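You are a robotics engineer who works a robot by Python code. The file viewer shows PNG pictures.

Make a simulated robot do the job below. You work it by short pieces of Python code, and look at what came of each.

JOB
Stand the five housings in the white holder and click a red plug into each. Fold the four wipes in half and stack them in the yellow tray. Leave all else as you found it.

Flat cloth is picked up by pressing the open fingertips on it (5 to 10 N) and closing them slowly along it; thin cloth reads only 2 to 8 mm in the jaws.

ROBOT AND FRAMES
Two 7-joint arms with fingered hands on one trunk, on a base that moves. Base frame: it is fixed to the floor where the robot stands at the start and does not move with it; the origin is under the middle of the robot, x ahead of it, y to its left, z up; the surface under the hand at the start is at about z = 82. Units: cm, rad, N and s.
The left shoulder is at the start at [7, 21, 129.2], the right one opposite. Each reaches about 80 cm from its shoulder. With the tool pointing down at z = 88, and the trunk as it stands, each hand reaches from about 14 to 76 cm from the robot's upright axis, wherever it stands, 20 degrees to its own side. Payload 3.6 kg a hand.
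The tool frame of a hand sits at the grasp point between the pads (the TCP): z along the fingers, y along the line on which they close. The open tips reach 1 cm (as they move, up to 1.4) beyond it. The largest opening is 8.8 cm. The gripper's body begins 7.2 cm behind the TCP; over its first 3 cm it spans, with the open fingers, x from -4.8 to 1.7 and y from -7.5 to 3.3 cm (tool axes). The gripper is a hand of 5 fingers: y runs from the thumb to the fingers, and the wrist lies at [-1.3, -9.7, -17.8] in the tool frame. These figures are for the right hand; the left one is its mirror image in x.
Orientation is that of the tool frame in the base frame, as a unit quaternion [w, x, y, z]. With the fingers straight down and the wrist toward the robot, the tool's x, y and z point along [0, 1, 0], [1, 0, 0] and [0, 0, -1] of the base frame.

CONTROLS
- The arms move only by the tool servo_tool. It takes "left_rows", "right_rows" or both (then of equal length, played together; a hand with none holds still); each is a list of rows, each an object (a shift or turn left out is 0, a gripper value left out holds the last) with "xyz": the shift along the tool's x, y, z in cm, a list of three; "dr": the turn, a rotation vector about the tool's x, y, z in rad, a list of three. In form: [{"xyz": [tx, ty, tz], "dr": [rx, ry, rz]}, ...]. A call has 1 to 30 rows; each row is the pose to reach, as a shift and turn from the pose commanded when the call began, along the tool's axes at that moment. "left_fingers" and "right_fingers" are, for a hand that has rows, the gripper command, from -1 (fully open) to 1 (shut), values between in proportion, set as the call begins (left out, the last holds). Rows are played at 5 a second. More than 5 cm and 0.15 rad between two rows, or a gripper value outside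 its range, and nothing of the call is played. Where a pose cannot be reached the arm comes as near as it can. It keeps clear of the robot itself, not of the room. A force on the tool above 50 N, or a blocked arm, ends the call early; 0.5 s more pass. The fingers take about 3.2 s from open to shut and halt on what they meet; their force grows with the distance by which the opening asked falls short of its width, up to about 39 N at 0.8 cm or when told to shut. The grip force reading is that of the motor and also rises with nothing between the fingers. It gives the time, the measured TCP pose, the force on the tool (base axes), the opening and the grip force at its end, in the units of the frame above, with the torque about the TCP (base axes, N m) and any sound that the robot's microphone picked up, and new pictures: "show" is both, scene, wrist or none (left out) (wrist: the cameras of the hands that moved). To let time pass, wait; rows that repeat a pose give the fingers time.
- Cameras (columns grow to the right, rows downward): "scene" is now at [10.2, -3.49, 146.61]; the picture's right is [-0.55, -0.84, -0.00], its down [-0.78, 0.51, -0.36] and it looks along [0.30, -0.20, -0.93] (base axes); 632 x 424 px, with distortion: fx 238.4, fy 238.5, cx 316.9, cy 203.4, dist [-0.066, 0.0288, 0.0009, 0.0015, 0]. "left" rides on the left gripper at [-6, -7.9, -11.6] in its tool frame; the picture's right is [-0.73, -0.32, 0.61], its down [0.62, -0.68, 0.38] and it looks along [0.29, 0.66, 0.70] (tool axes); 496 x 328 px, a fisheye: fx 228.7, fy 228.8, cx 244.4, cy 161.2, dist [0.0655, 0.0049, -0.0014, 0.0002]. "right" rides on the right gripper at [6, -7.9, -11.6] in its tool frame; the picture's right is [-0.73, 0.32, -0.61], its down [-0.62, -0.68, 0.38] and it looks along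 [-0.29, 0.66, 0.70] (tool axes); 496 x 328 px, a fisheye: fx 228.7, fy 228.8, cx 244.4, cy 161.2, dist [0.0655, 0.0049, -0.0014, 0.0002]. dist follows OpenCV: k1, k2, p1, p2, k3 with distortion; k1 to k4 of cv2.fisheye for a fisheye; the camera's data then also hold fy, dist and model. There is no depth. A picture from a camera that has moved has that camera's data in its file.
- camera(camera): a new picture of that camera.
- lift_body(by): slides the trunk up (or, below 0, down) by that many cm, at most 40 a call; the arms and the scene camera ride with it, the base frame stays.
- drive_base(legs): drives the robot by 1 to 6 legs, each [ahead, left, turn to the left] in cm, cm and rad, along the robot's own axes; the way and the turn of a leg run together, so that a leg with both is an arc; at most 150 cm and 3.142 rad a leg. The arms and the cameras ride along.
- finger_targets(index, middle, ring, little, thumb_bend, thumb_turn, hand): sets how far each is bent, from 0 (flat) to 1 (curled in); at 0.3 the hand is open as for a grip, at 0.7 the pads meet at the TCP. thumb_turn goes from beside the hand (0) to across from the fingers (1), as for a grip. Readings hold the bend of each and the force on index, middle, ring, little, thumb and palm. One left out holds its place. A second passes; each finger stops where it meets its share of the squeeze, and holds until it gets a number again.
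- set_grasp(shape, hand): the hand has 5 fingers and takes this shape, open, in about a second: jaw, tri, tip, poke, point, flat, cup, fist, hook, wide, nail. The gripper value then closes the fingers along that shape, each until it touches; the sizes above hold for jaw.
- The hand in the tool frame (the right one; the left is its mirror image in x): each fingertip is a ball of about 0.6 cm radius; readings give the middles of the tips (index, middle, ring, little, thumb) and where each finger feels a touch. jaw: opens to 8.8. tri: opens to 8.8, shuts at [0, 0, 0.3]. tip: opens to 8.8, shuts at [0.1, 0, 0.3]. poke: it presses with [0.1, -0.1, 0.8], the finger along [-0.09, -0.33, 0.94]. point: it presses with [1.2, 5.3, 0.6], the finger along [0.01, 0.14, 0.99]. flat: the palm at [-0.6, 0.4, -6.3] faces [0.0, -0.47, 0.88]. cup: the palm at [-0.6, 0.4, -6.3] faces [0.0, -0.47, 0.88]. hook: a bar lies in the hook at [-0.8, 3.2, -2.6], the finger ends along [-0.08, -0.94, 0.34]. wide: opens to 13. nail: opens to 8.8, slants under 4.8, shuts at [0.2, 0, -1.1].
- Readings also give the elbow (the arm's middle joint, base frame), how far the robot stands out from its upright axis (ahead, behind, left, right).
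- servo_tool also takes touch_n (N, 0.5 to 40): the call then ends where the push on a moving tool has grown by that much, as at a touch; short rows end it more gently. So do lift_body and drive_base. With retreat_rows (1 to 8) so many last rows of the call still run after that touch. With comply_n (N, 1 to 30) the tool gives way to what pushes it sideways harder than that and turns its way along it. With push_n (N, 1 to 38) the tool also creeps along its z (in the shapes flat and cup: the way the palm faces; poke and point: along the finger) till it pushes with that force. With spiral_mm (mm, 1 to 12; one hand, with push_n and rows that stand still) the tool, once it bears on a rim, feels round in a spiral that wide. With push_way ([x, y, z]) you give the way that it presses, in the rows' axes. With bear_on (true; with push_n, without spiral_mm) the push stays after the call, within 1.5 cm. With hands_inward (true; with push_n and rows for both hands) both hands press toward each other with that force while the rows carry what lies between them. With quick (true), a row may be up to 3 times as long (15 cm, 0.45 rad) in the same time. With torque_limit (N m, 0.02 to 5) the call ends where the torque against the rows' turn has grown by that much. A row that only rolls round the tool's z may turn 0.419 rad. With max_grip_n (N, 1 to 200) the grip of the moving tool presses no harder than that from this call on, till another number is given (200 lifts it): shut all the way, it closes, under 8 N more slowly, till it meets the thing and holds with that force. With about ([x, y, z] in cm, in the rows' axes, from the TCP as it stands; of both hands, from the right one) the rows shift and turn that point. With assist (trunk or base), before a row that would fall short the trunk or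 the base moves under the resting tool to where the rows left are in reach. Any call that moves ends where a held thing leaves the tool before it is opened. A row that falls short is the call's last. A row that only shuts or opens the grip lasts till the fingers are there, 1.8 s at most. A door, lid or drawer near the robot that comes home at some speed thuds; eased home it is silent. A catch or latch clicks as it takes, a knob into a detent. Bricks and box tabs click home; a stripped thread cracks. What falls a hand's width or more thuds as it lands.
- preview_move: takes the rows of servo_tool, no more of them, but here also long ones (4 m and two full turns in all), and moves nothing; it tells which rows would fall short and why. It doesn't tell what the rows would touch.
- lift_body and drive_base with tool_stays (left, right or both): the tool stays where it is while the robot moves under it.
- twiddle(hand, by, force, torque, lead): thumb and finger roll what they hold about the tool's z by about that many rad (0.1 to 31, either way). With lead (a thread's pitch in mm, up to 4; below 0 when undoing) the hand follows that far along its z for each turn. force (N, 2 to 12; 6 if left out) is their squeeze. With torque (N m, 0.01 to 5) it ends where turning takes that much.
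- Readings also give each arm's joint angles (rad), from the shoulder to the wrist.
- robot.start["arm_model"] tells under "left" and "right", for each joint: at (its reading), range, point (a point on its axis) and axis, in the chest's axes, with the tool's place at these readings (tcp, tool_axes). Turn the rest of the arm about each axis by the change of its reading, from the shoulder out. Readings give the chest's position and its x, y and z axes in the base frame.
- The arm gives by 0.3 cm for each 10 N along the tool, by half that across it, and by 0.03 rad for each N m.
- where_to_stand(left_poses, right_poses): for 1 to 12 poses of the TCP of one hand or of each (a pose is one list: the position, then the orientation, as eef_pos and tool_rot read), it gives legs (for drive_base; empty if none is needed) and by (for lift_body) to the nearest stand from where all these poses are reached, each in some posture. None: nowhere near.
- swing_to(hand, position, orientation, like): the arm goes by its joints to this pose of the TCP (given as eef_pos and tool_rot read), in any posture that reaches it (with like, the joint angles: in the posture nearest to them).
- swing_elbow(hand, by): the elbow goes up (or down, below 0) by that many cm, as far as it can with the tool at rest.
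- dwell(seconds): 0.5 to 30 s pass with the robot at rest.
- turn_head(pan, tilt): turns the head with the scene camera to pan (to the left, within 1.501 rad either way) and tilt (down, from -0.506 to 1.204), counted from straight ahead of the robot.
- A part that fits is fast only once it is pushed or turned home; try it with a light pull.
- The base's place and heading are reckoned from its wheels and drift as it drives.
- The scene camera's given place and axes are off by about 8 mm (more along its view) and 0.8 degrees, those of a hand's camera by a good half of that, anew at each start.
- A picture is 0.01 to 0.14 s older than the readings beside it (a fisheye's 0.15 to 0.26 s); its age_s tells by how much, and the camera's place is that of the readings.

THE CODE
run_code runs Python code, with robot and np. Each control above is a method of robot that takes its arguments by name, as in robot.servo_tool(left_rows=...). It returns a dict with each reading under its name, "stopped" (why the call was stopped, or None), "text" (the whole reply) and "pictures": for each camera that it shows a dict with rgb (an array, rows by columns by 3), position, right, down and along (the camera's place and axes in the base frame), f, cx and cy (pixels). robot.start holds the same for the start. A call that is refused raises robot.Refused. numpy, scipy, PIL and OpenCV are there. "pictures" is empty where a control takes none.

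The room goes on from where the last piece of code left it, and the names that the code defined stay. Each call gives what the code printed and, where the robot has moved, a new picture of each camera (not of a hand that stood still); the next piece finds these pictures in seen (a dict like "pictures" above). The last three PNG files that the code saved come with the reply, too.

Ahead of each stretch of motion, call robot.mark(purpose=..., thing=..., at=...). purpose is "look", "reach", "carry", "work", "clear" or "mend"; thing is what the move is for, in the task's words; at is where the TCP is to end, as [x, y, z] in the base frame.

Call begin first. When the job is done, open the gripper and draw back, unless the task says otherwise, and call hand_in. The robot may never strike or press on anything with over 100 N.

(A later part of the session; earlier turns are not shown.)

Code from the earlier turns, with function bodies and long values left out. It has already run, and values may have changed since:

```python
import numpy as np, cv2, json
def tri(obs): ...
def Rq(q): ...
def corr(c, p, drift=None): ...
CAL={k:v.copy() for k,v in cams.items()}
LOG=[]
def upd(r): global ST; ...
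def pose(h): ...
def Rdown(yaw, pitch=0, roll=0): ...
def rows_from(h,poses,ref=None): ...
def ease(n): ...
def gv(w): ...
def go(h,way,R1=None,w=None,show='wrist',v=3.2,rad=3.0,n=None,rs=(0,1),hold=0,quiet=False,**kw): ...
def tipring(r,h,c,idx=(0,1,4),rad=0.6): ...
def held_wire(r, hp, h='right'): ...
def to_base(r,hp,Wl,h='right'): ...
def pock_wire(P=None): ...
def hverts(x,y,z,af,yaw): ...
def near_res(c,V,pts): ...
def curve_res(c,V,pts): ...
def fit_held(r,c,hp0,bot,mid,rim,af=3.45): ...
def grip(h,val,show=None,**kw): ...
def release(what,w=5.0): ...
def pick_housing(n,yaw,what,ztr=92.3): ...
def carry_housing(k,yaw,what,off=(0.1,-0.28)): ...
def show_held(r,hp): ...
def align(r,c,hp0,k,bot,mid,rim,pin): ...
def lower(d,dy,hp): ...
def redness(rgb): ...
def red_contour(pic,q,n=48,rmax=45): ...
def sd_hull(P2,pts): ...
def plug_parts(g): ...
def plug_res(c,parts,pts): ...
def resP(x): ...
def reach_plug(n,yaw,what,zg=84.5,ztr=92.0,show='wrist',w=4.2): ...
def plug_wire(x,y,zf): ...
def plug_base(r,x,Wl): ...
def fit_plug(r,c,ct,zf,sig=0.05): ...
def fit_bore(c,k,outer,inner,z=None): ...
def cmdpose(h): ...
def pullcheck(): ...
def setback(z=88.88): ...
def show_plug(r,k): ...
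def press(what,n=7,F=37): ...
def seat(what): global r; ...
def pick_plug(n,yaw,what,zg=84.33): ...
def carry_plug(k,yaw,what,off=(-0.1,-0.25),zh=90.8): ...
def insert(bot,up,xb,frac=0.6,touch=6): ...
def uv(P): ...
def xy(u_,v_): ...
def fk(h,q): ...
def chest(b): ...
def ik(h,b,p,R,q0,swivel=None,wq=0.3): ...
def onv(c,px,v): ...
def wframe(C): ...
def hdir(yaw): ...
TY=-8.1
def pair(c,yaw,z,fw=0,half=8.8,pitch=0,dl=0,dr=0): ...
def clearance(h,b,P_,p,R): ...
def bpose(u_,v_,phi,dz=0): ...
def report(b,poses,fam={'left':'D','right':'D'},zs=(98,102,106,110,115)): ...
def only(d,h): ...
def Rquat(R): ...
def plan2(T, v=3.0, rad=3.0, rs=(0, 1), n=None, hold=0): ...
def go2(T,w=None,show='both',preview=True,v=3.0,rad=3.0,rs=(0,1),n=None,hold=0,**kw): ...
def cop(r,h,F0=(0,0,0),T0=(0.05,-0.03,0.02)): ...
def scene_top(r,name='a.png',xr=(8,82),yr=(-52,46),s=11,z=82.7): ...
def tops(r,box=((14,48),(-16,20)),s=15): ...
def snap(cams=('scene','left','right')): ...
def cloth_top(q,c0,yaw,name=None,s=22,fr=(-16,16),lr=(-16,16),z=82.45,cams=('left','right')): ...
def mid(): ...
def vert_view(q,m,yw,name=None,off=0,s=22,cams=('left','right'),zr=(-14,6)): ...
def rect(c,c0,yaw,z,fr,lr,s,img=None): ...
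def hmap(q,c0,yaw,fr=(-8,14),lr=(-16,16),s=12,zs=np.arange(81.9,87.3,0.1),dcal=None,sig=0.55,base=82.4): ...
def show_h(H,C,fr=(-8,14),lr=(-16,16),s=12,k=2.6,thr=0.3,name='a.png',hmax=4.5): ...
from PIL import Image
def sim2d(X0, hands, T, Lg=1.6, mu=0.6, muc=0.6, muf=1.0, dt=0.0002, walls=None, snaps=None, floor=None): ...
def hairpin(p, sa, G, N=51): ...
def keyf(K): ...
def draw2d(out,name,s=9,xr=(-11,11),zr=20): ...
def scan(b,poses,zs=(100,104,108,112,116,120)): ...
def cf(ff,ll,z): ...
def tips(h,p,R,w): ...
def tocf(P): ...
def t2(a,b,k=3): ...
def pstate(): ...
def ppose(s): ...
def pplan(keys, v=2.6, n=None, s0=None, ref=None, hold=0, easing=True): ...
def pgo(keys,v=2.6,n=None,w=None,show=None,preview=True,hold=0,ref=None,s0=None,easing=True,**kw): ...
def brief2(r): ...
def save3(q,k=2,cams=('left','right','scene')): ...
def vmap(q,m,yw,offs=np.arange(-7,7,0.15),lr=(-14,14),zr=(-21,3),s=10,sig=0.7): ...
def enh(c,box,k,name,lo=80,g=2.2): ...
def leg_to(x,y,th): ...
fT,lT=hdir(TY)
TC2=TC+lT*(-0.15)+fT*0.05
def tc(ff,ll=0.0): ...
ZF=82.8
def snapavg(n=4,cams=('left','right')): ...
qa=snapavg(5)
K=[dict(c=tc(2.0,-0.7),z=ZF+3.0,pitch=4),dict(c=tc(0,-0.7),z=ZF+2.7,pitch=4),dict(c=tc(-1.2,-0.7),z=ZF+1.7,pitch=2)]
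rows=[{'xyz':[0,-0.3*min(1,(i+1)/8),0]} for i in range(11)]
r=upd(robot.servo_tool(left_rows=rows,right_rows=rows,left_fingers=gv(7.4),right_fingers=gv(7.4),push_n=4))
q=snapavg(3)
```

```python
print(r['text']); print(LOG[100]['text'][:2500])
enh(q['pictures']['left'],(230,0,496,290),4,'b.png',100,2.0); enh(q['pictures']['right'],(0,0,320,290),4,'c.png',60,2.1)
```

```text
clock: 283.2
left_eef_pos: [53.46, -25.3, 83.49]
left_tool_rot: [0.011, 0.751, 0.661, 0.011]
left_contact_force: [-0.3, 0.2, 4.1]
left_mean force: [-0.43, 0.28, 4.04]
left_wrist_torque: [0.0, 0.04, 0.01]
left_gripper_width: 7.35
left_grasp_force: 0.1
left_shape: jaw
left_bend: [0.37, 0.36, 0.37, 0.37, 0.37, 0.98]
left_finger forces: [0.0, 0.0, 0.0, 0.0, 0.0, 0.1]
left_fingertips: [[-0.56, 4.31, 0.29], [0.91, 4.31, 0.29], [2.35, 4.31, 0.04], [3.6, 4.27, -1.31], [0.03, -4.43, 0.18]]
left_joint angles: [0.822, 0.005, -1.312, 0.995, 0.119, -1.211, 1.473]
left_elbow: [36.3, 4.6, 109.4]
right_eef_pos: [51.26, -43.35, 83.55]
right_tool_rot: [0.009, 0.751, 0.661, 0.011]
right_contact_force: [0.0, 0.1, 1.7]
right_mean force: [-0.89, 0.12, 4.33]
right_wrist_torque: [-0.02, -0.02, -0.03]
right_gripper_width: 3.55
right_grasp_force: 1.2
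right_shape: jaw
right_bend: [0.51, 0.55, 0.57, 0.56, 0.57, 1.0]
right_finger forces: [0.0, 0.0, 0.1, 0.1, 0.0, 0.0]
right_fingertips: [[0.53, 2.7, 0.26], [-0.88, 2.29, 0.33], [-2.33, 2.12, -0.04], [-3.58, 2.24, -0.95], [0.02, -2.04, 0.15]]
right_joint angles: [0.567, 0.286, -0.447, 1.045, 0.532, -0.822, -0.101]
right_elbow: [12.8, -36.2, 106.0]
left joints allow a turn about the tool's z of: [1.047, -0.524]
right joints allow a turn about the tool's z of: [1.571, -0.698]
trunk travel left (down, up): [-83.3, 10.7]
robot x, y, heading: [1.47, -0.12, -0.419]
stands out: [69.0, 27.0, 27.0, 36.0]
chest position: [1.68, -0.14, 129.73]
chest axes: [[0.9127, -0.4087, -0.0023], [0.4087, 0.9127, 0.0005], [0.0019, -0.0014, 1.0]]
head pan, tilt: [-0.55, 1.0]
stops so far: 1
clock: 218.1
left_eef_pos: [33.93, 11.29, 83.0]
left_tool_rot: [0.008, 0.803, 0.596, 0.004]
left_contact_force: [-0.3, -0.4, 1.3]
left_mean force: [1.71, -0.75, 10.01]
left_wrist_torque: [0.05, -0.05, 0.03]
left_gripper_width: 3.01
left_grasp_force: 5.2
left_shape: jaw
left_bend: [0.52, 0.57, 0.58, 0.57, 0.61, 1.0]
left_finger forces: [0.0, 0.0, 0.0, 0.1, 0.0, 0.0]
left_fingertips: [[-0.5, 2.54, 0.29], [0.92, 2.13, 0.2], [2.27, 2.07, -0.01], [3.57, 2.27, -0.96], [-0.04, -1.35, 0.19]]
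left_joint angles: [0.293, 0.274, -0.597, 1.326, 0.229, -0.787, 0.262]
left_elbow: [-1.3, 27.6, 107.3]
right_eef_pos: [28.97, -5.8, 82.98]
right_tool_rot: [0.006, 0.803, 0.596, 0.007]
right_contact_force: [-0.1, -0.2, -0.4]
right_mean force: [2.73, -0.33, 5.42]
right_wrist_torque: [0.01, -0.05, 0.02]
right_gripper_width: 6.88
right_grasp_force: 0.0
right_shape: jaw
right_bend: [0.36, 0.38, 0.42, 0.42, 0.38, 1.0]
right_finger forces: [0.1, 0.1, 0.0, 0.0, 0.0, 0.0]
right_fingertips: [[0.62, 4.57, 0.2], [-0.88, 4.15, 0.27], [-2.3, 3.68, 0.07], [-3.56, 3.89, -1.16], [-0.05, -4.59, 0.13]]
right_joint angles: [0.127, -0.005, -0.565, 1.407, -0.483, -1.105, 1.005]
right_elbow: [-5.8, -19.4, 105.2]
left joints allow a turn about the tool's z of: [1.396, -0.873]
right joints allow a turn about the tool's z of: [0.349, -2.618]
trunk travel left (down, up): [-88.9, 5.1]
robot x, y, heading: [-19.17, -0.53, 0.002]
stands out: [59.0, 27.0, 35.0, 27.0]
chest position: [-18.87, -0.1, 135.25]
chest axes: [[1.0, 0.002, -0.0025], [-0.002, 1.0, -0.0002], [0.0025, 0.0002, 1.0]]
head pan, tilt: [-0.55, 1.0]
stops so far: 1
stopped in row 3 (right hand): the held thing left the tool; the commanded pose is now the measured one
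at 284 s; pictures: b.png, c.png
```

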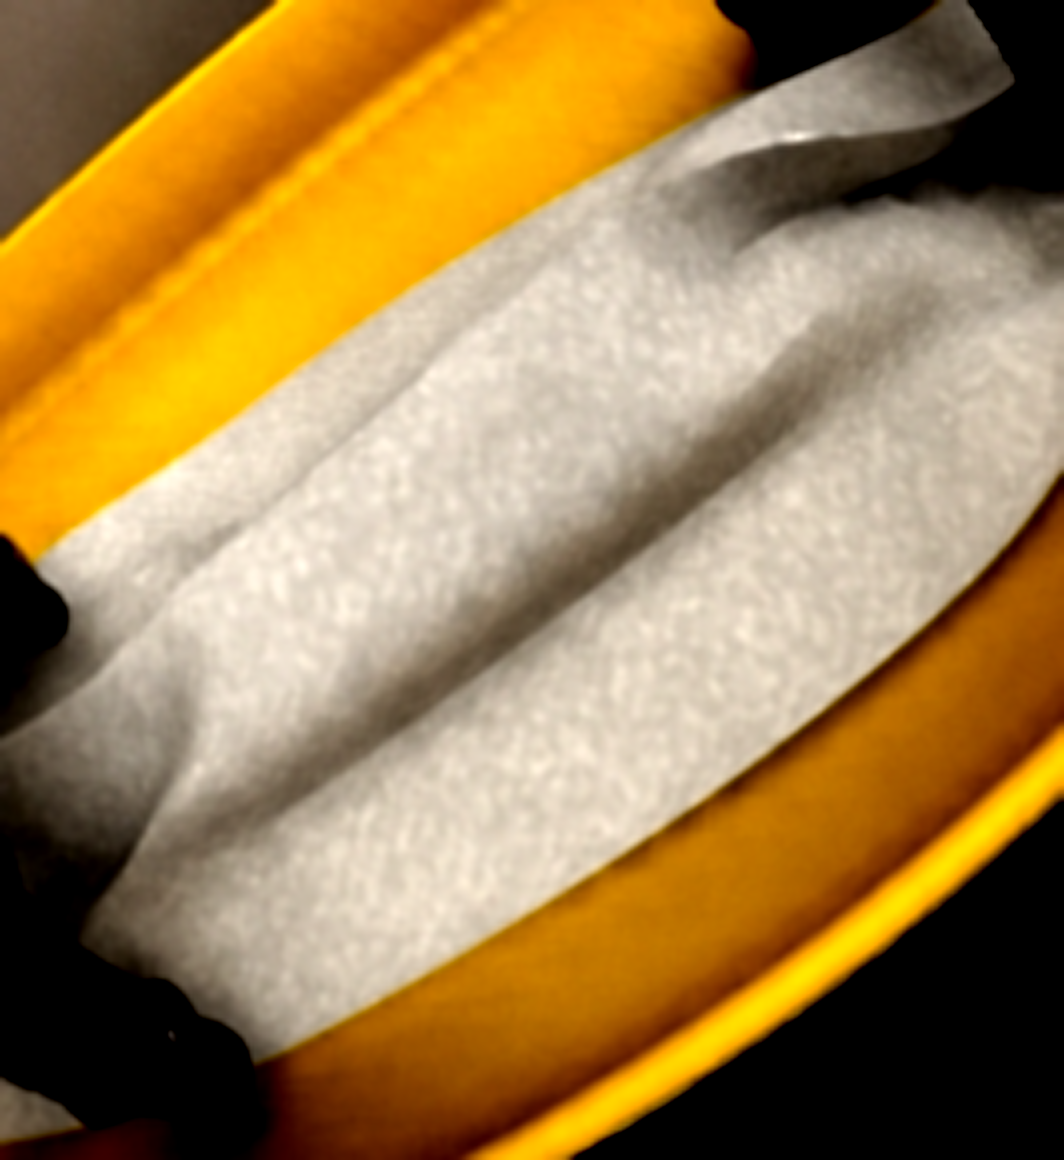

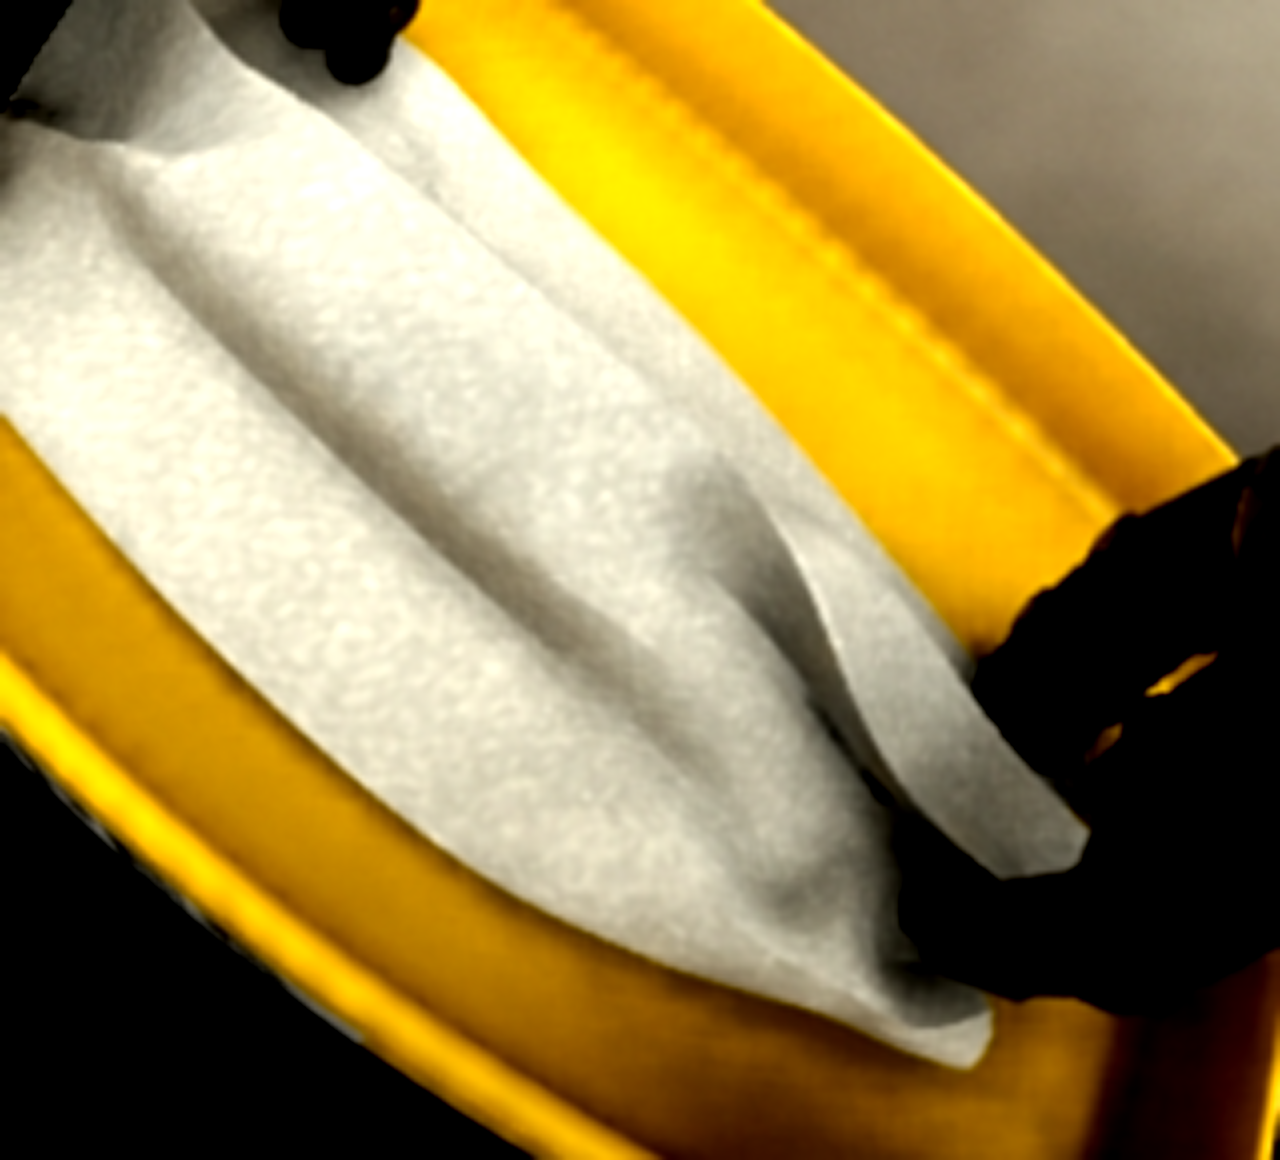

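```python
rr=robot.camera(camera='right'); print(rr['text'][:2500]); print(rr.keys())
print(robot.preview_move(right_rows=[{}],left_rows=[{}])['text'])
```

```text
taken
dict_keys(['stopped', 'text', 'taken', 'pictures'])
every row is in reach
left fingertips at the last pose, as now bent (base frame): [[57.7, -26.4, 83.2], [57.9, -25.0, 83.2], [58.0, -23.6, 83.5], [58.1, -22.3, 84.8], [49.1, -24.8, 83.0]]
right fingertips at the last pose, as now bent (base frame): [[54.0, -43.3, 83.1], [53.3, -44.6, 83.2], [52.9, -46.0, 83.5], [52.8, -47.3, 84.5], [49.3, -43.2, 83.2]]
at 284 s; pictures: scene
```

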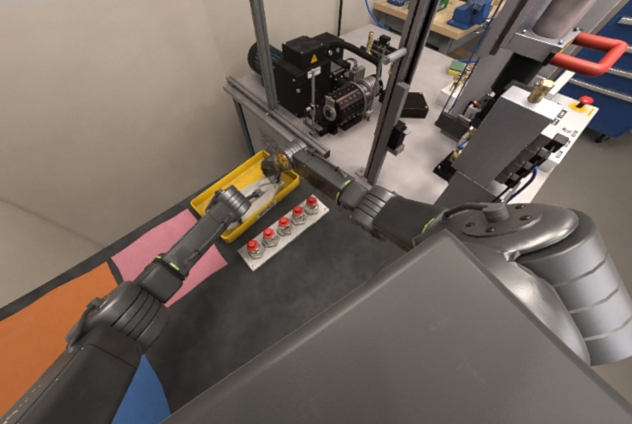

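```python
robot.mark(purpose='mend',thing='white wipe',at=[float(v) for v in np.r_[tc(1.3,-9.8),ZF+0.7]])
ref={h:cmdpose(h) for h in ('left','right')}; print({h:ref[h][0].round(2) for h in ref})
a={}
for h,dz in (('left',0.0),('right',-0.08)):
    p,R=ref[h]; a[h+'_rows']=rows_from(h,[(p+np.r_[fT*2.8*e,dz],R) for e in ease(6)],ref[h])
r=upd(robot.servo_tool(**a)); brief2(r)
robot.mark(purpose='mend',thing='white wipe',at=[float(v) for v in np.r_[tc(-1,-9),ZF+6]])
r=pgo([dict(z=ZF+3.5),dict(c=tc(-1.0,-0.3),z=ZF+6.5,pitch=3)],v=2.0)
q=snapavg(3); save3(q,cams=('left','right'),k=2.5)
cloth_top(q,TC2,TY,'a.png',s=22,fr=(-10,10),lr=(-16,16),z=ZF+0.3,cams=('left','right'))
```

```text
{'left': array([ 53.47, -25.35,  83.36]), 'right': array([ 51.17, -43.46,  83.41])}
t 285.3 stopped: None | state [55.1, -34.7, 83.5, -7.1, 1.6, 9.1, -0.0, -0.2, -0.2]
  left [56.2, -25.69, 83.47] F [-1.3, 0.0, 2.9] T [0.02, 0.02, 0.01] w 7.22 g 0.0 j4 0.84 j6 -1.11 elbow uv [35.2, 11.7, 111.1]
  right [53.94, -43.75, 83.54] F [-1.3, 0.1, 2.7] T [-0.03, -0.02, -0.01] w 3.43 g 0.9 j4 0.84 j6 -0.76 elbow uv [24.2, -30.7, 107.9]
  >> robot x, y, heading: [1.46, -0.12, -0.419]
  >> chest position: [1.65, -0.15, 129.68]
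t 286.9 stopped: None | state [53.0, -34.0, 89.2, -7.0, 3.1, 9.1, -0.0, -0.3, -0.3]
  left [54.06, -25.01, 89.15] F [-0.8, 0.6, 0.1] T [-0.03, -0.1, -0.03] w 7.36 g 0.0 j4 1.22 j6 -1.36 elbow uv [36.3, 15.5, 111.1]
  right [51.84, -43.05, 89.19] F [-0.3, 0.0, -0.9] T [0.0, -0.11, -0.01] w 7.66 g 0.0 j4 1.25 j6 -0.97 elbow uv [20.6, -33.3, 106.2]
  >> robot x, y, heading: [1.46, -0.12, -0.419]
  >> chest position: [1.8, -0.21, 129.68]
at 287 s; pictures: scene, right, left, left_o.png, right_o.png, a.png
```

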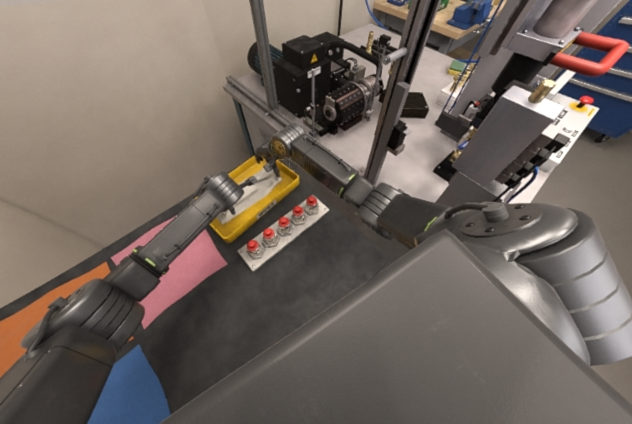

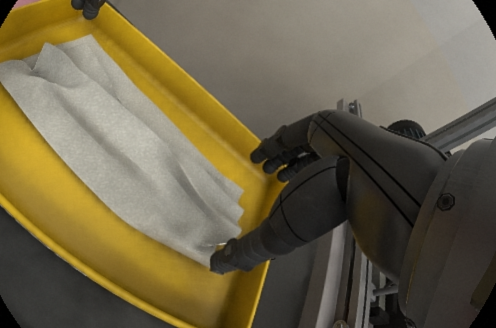

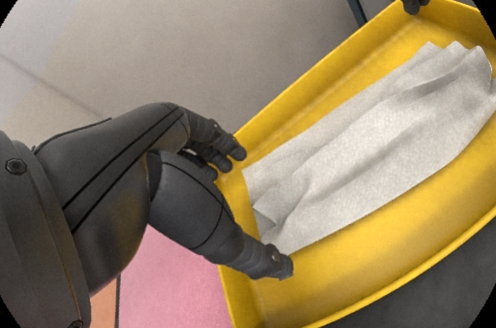

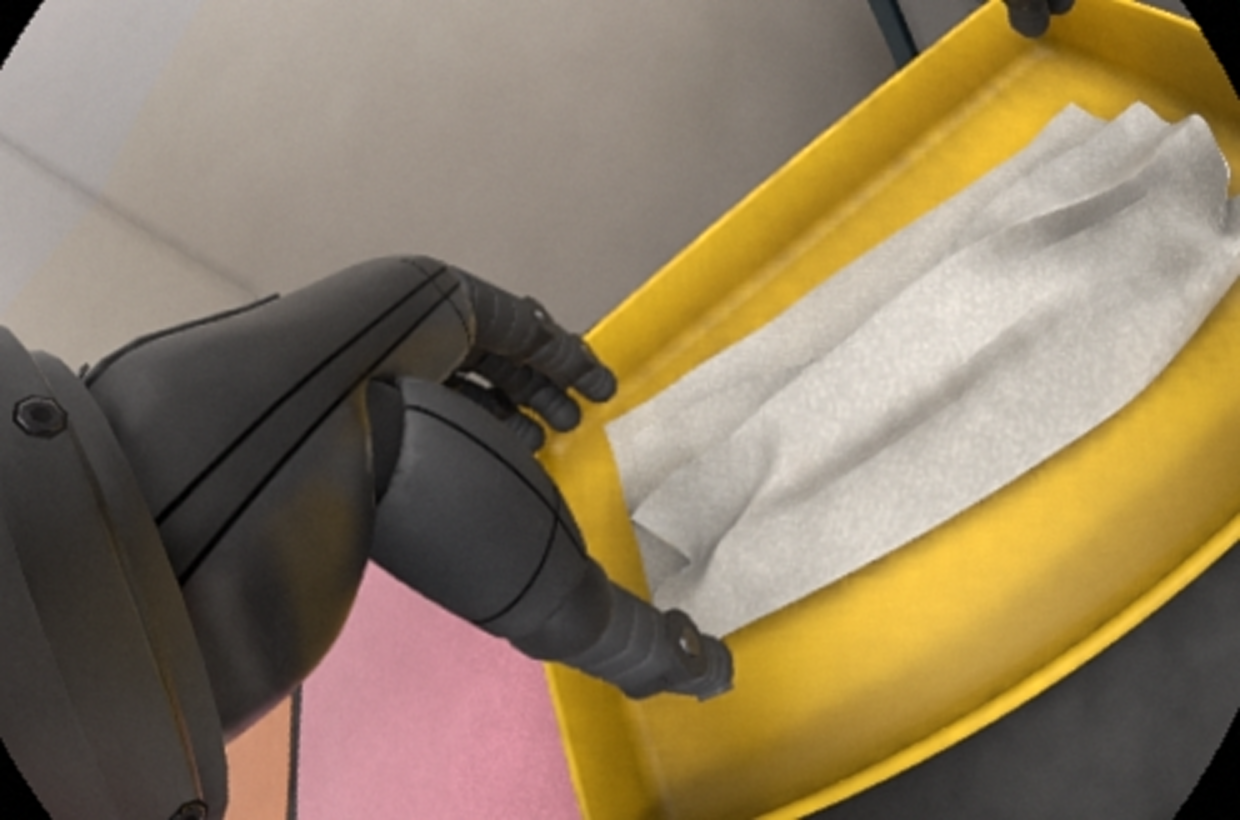

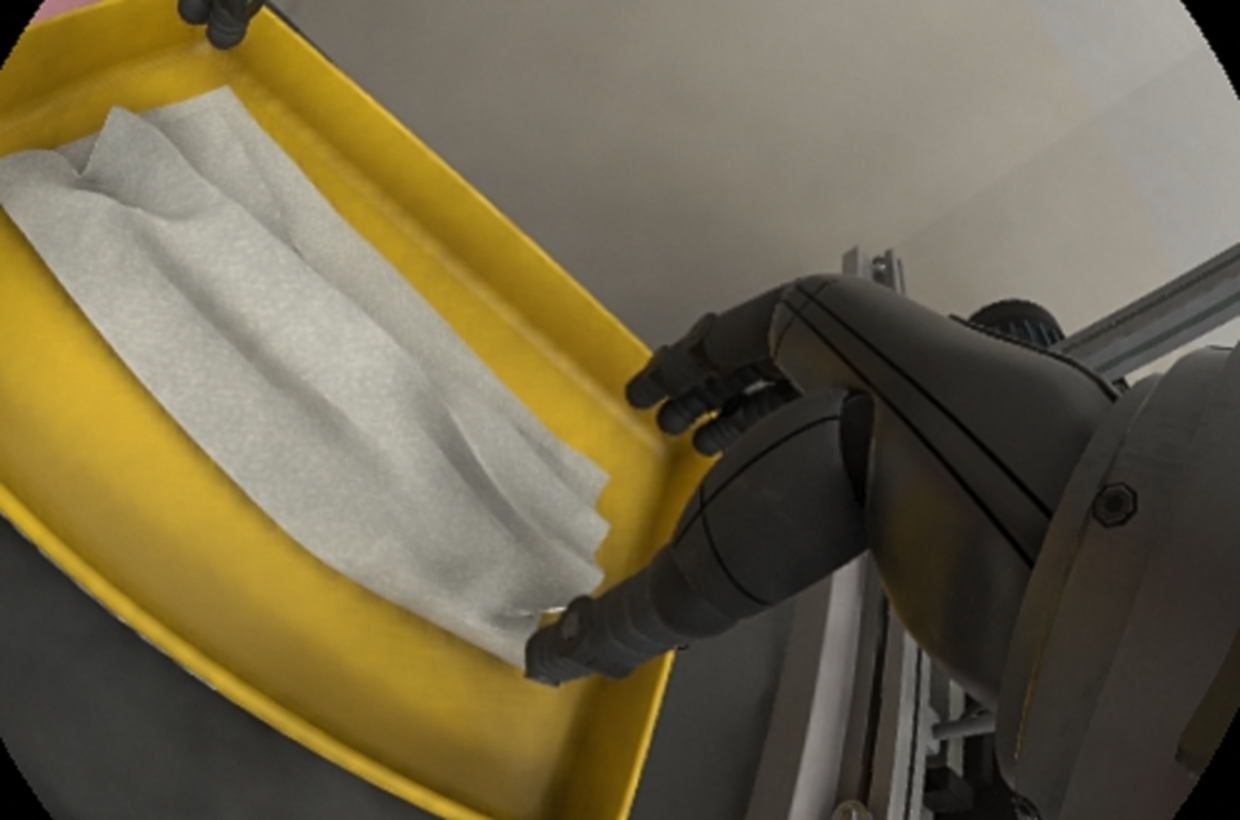

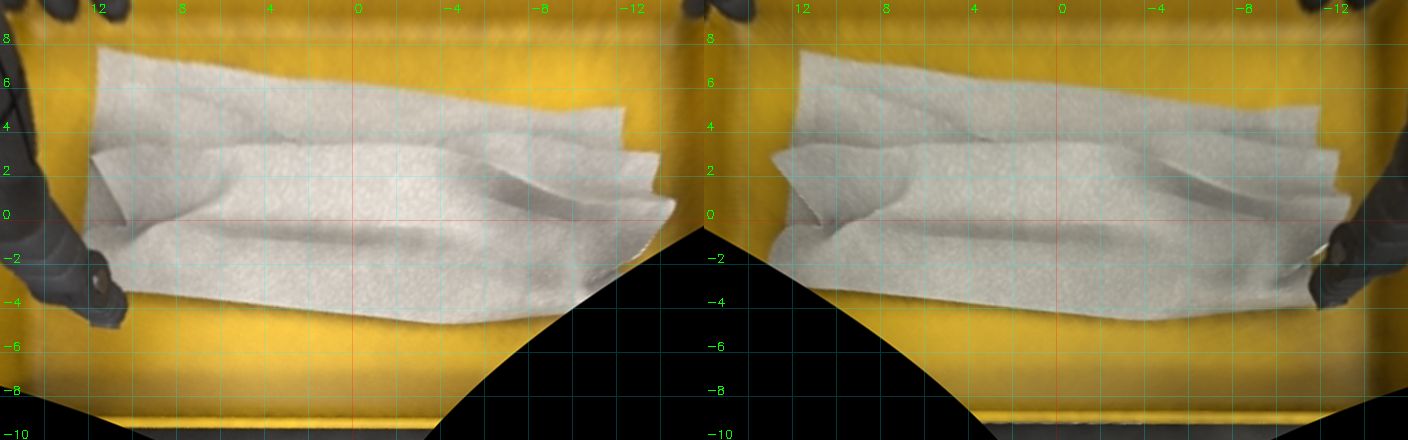

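```python
q=snapavg(8)
def enh2(c,box,k,name,sg=14,g=5):
    im=np.ascontiguousarray(c['rgb'][box[1]:box[3],box[0]:box[2]]).astype(np.float32); gr=im.mean(2); msk=((im.max(2)-im.min(2))<0.3*gr)&(gr>85); m_=msk.astype(np.float32)
    lo=cv2.GaussianBlur(gr*m_,(0,0),sg)/(cv2.GaussianBlur(m_,(0,0),sg)+1e-3); o=np.clip(140+(cv2.GaussianBlur(gr,(0,0),0.7)-lo)*g,0,255); out=np.where(msk[...,None],o[...,None],im*0.6)
    Image.fromarray(cv2.resize(out.astype(np.float32),None,fx=k,fy=k,interpolation=cv2.INTER_CUBIC).clip(0,255).astype(np.uint8)).save(name)
enh2(q['pictures']['left'],(230,20,496,270),5,'b.png'); enh2(q['pictures']['right'],(0,20,266,280),5,'c.png')
cL=corr(q['pictures']['left'],CAL['left']); cR=corr(q['pictures']['right'],CAL['right'])
def t3(a,b,k=2.5):
    X,res=tri([(cL,np.array(a)/k-.5),(cR,np.array(b)/k-.5)]); d=X[:2]-TC2; return np.round([d@fT,d@lT,X[2]-ZF],1),np.round(np.abs(res).max(),1)
for n,a,b in [('far left',(605,426),(229,86)),('far right',(1072,102),(611,478)),('2nd right',(1140,102),(612,524)),('3rd right',(1199,114),(606,573)),('left peak',(631,517),(114,106)),('left valley',(690,566),(80,174))]: print(n,t3(a,b))
```

```text
far left (array([ 7.6, 11.4,  0.5]), np.float64(0.3))
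far right (array([  4.3, -11.5,   1.3]), np.float64(0.0))
2nd right (array([  1. , -11.3,   3.1]), np.float64(0.9))
3rd right (array([ -1.1, -11.4,   3.7]), np.float64(1.2))
left peak (array([ 0.9, 10.4,  3.1]), np.float64(0.5))
left valley (array([-0.8,  9.9,  1.3]), np.float64(0.4))
at 287 s; pictures: b.png, c.png
```

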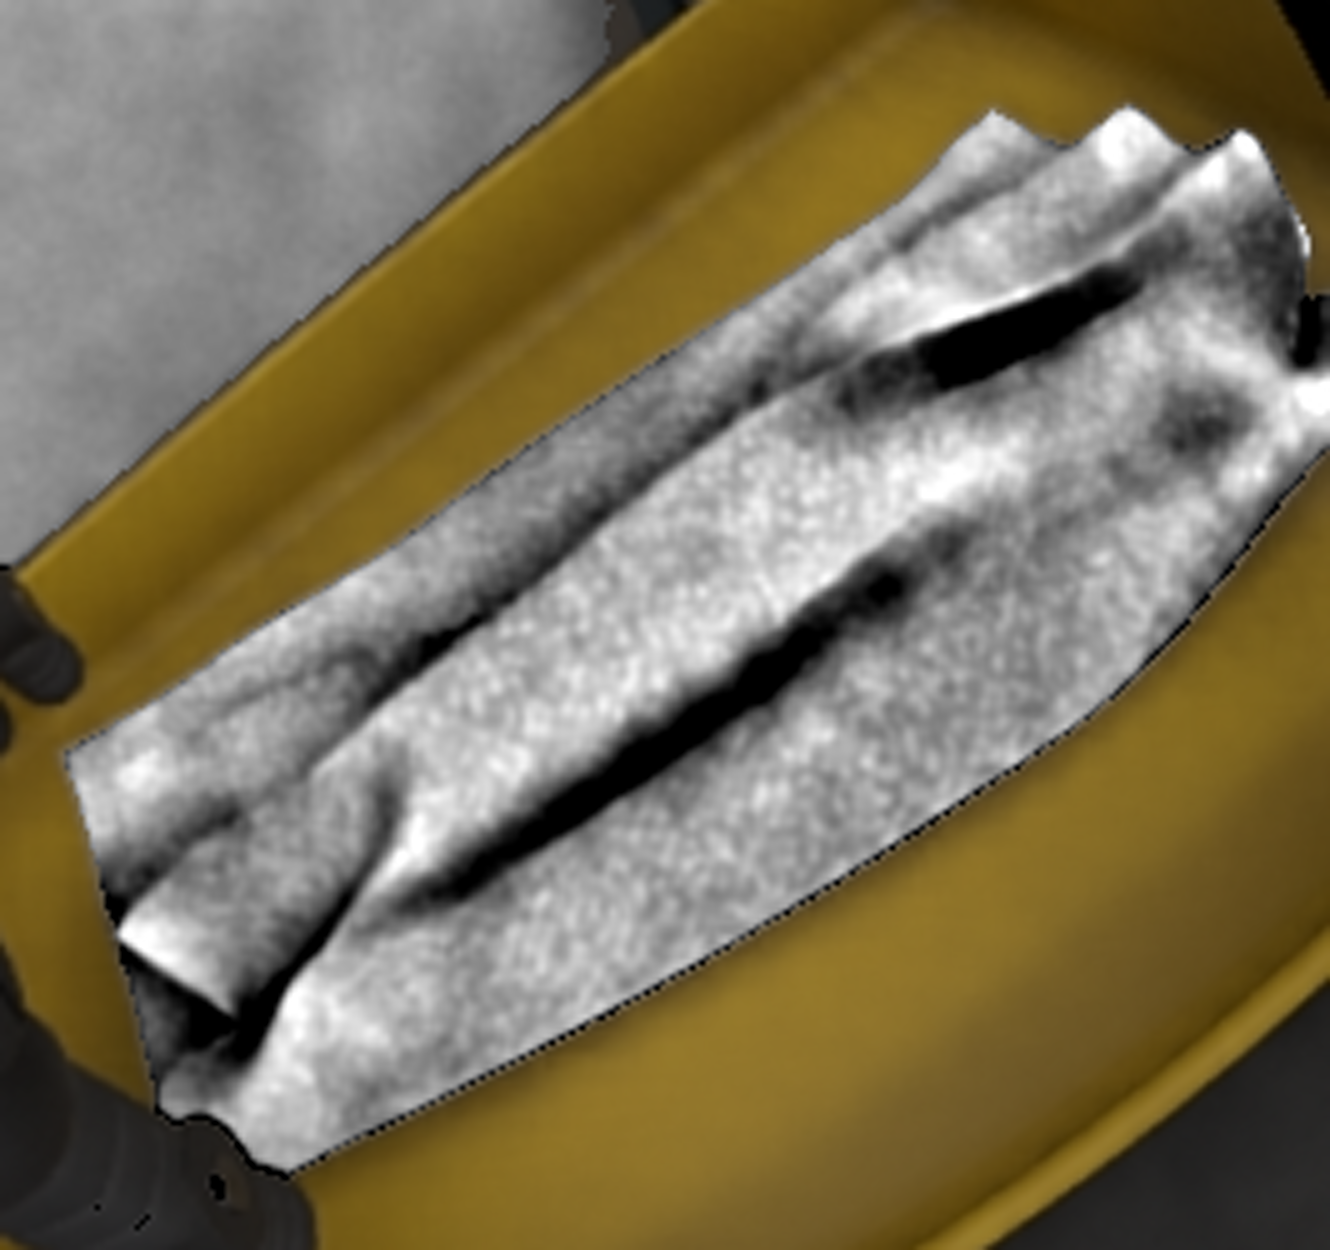

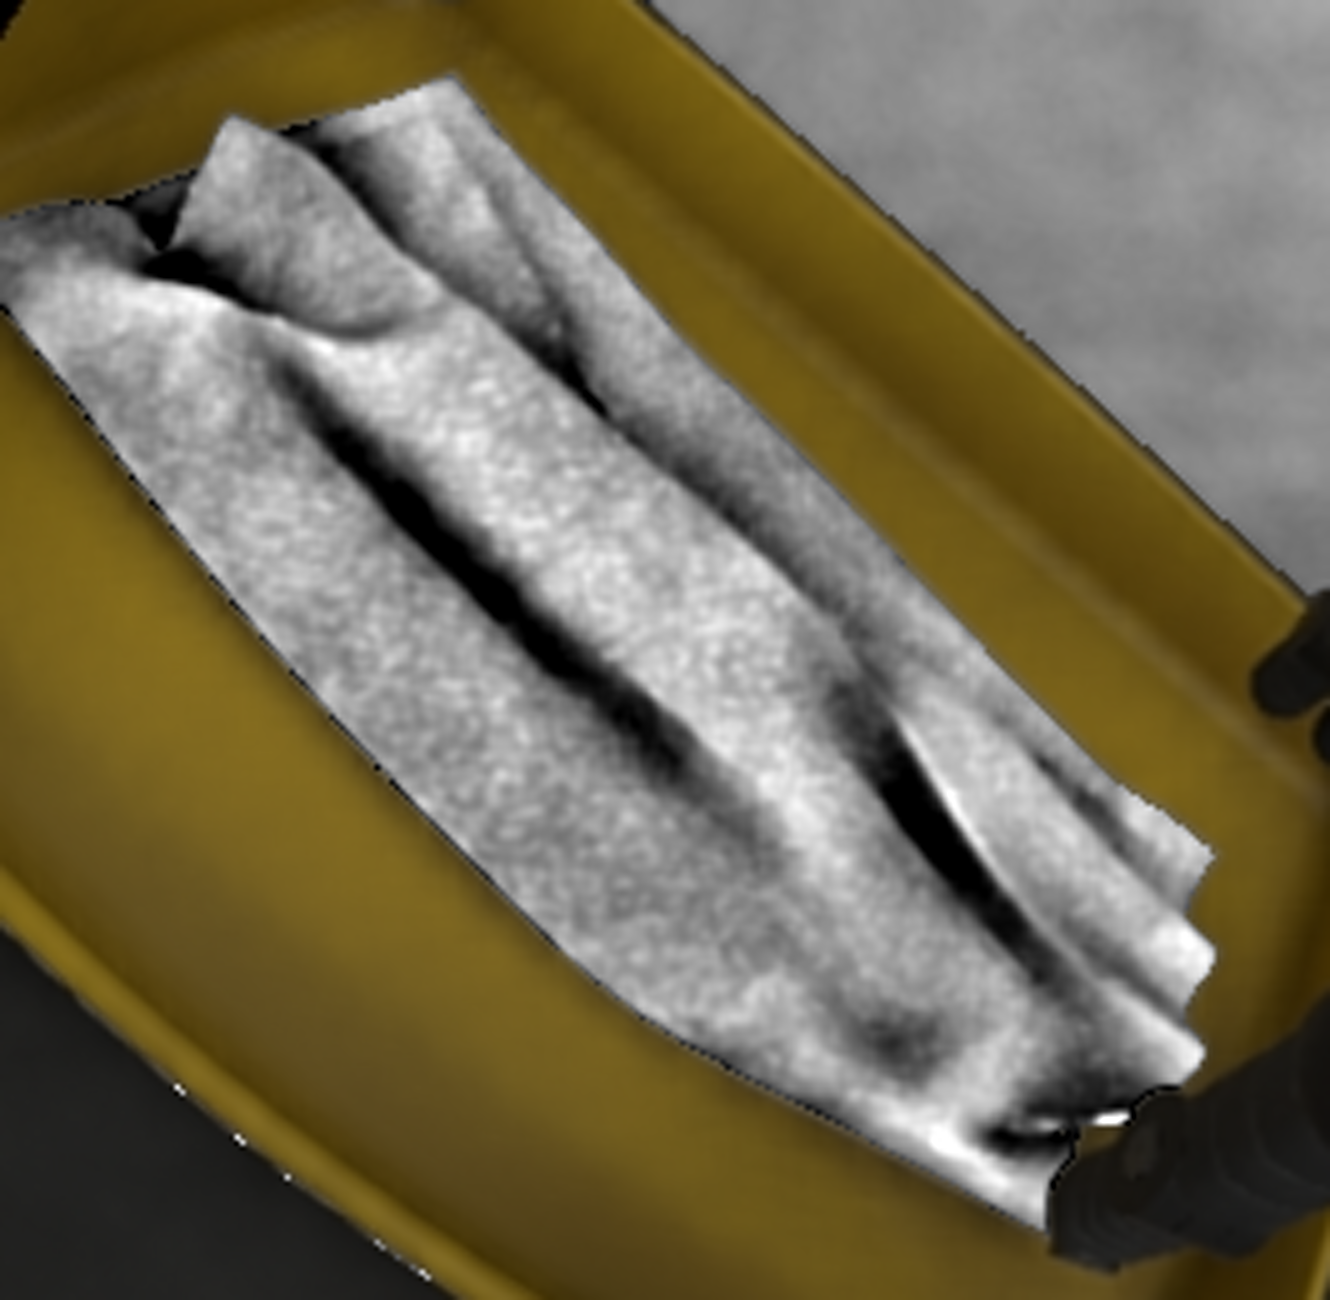

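```python
robot.mark(purpose='work',thing='white wipe',at=[float(v) for v in np.r_[tc(0.2,0.5),ZF+0.6]])
Rs=Rdown(TY-3,1.5)
pl,Rl=pose('left')
T={'left':([np.r_[tc(0,19.5),ZF+7.5]],Rdown(TY-3,6)),'right':([np.r_[tc(-0.7,0.5),ZF+5.0]],Rs)}
a=plan2(T,v=2.6); print(robot.preview_move(**a)['text'][:60])
r=upd(robot.servo_tool(**a,right_fingers=gv(3.6))); brief2(r)
r=go('right',[np.r_[tc(-0.7,0.5),ZF+1.5]],Rs,n=5,show=None,quiet=True); brief2(r)
q=snapavg(3); save3(q,cams=('left','right'),k=2.5)
```

```text
every row is in reach
left fingertips at the last pose, as n
t 289.4 stopped: None | state [55.0, -24.1, 89.0, -10.2, 3.9, 9.6, 1.3, -0.8, -1.0]
  left [56.65, -14.71, 90.3] F [-0.8, 0.7, -0.5] T [-0.08, -0.12, -0.03] w 7.36 g 0.1 j4 1.60 j6 -1.33 elbow uv [35.8, 26.8, 111.4]
  right [53.29, -33.44, 87.73] F [0.0, -0.2, -0.4] T [0.02, -0.04, 0.01] w 3.65 g 0.1 j4 1.31 j6 -1.03 elbow uv [21.2, -29.5, 105.1]
  >> robot x, y, heading: [1.47, -0.12, -0.419]
  >> chest position: [1.79, -0.11, 129.67]
t 290.8 stopped: None | state [55.0, -24.0, 87.3, -10.3, 3.9, 9.9, 3.0, -0.7, -0.9]
  left [56.65, -14.68, 90.31] F [-1.0, 0.8, -0.3] T [-0.09, -0.11, -0.03] w 7.36 g 0.0 j4 1.60 j6 -1.33 elbow uv [35.8, 26.8, 111.5]
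  right [53.26, -33.31, 84.33] F [-0.3, 0.0, 0.6] T [-0.03, -0.07, 0.0] w 3.65 g 0.0 j4 1.20 j6 -0.92 elbow uv [21.1, -28.7, 104.7]
  >> robot x, y, heading: [1.47, -0.12, -0.419]
  >> chest position: [1.78, -0.09, 129.67]
at 291 s; pictures: scene, right, left, left_o.png, right_o.png
```

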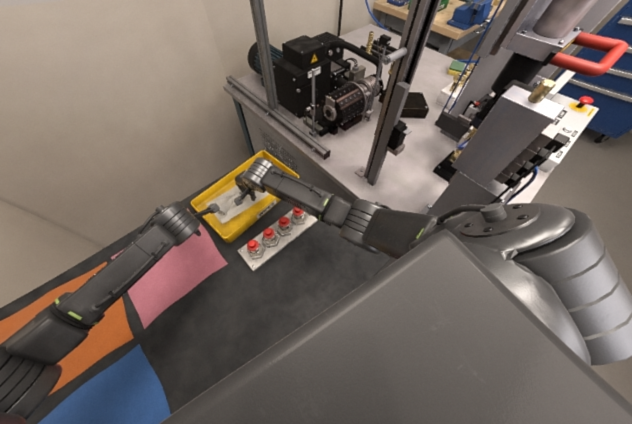

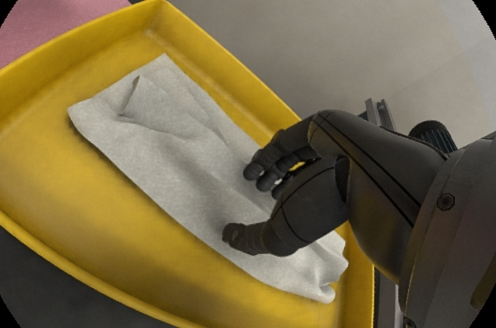

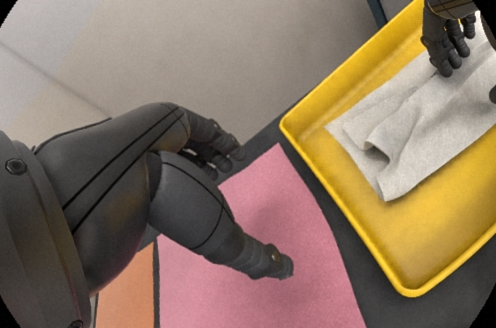

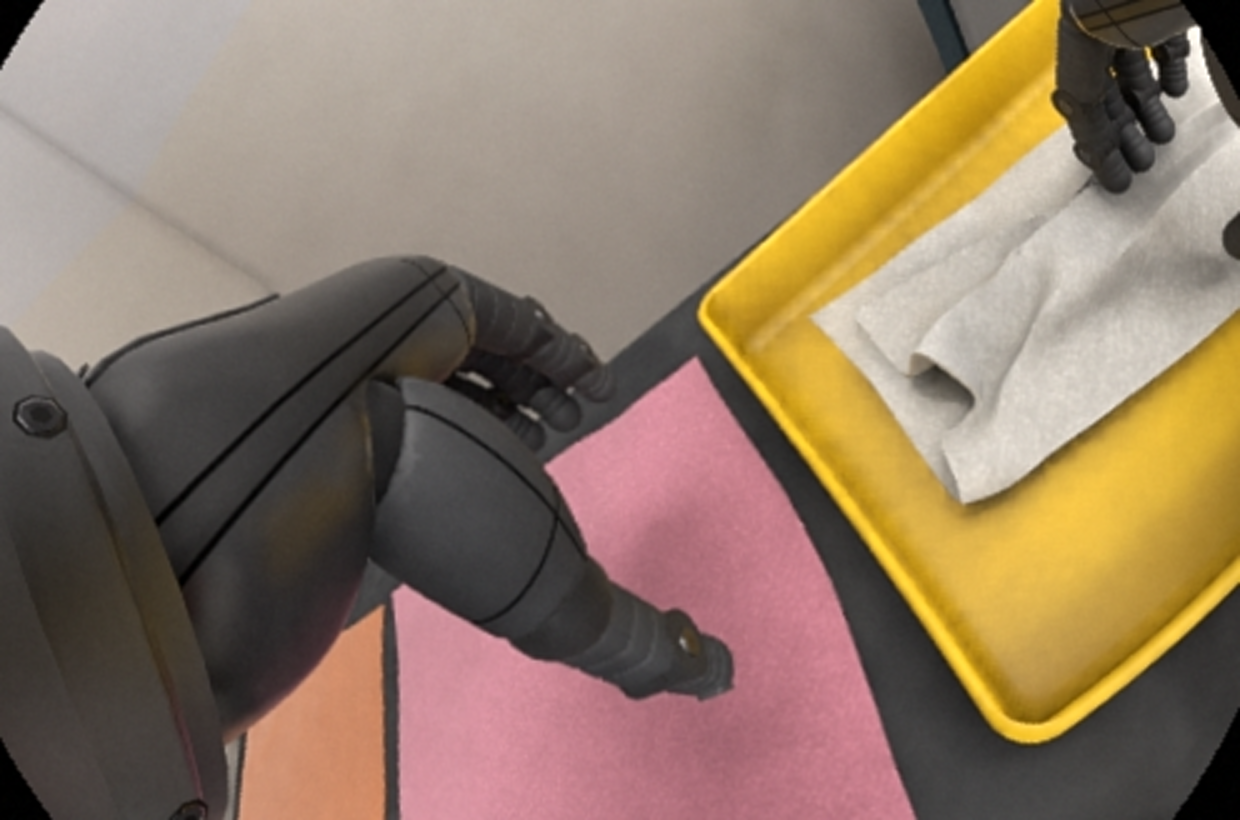

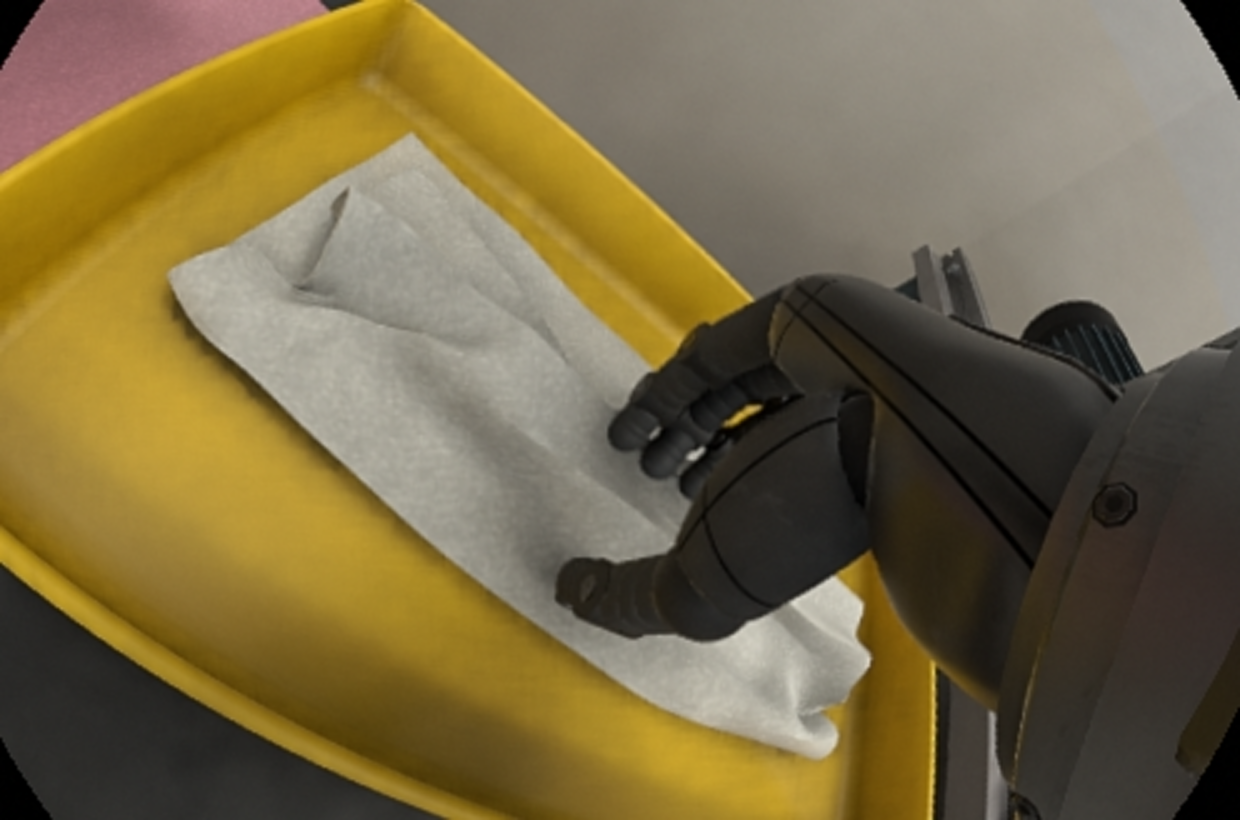

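```python
def stroke(h,fwd,z,R,n=9,fdir=None):
    ref=cmdpose(h); p=ref[0]; fd=R[:2,1]/np.linalg.norm(R[:2,1])
    ps=[(np.r_[p[:2]+fd*fwd*min(1,i/(n-2)),z],R) for i in range(n)]
    r=upd(robot.servo_tool(**{h+'_rows':rows_from(h,ps,ref),h+'_fingers':-1})); brief2(r); return r
r=stroke('right',0.9,83.35,Rs)
q=snapavg(3); save3(q,cams=('left','right'),k=2.5)
cloth_top(q,TC2,TY,'a.png',s=22,fr=(-10,10),lr=(-16,16),z=ZF+0.3,cams=('left','right'))
```

```text
t 293.0 stopped: None | state [55.4, -24.1, 86.8, -7.5, 3.9, 10.1, 3.5, -3.5, -3.7]
  left [56.66, -14.68, 90.3] F [-0.4, 0.5, -0.1] T [-0.02, -0.05, -0.01] w 7.36 g 0.0 j4 1.60 j6 -1.33 elbow uv [35.8, 26.8, 111.5]
  right [54.18, -33.46, 83.38] F [-0.6, -0.3, 1.2] T [-0.05, -0.18, -0.03] w 8.1 g 0.0 j4 1.11 j6 -0.87 elbow uv [22.0, -28.0, 105.1]
  >> robot x, y, heading: [1.47, -0.12, -0.419]
  >> chest position: [1.79, -0.09, 129.67]
at 294 s; pictures: scene, right, left_o.png, right_o.png, a.png
```

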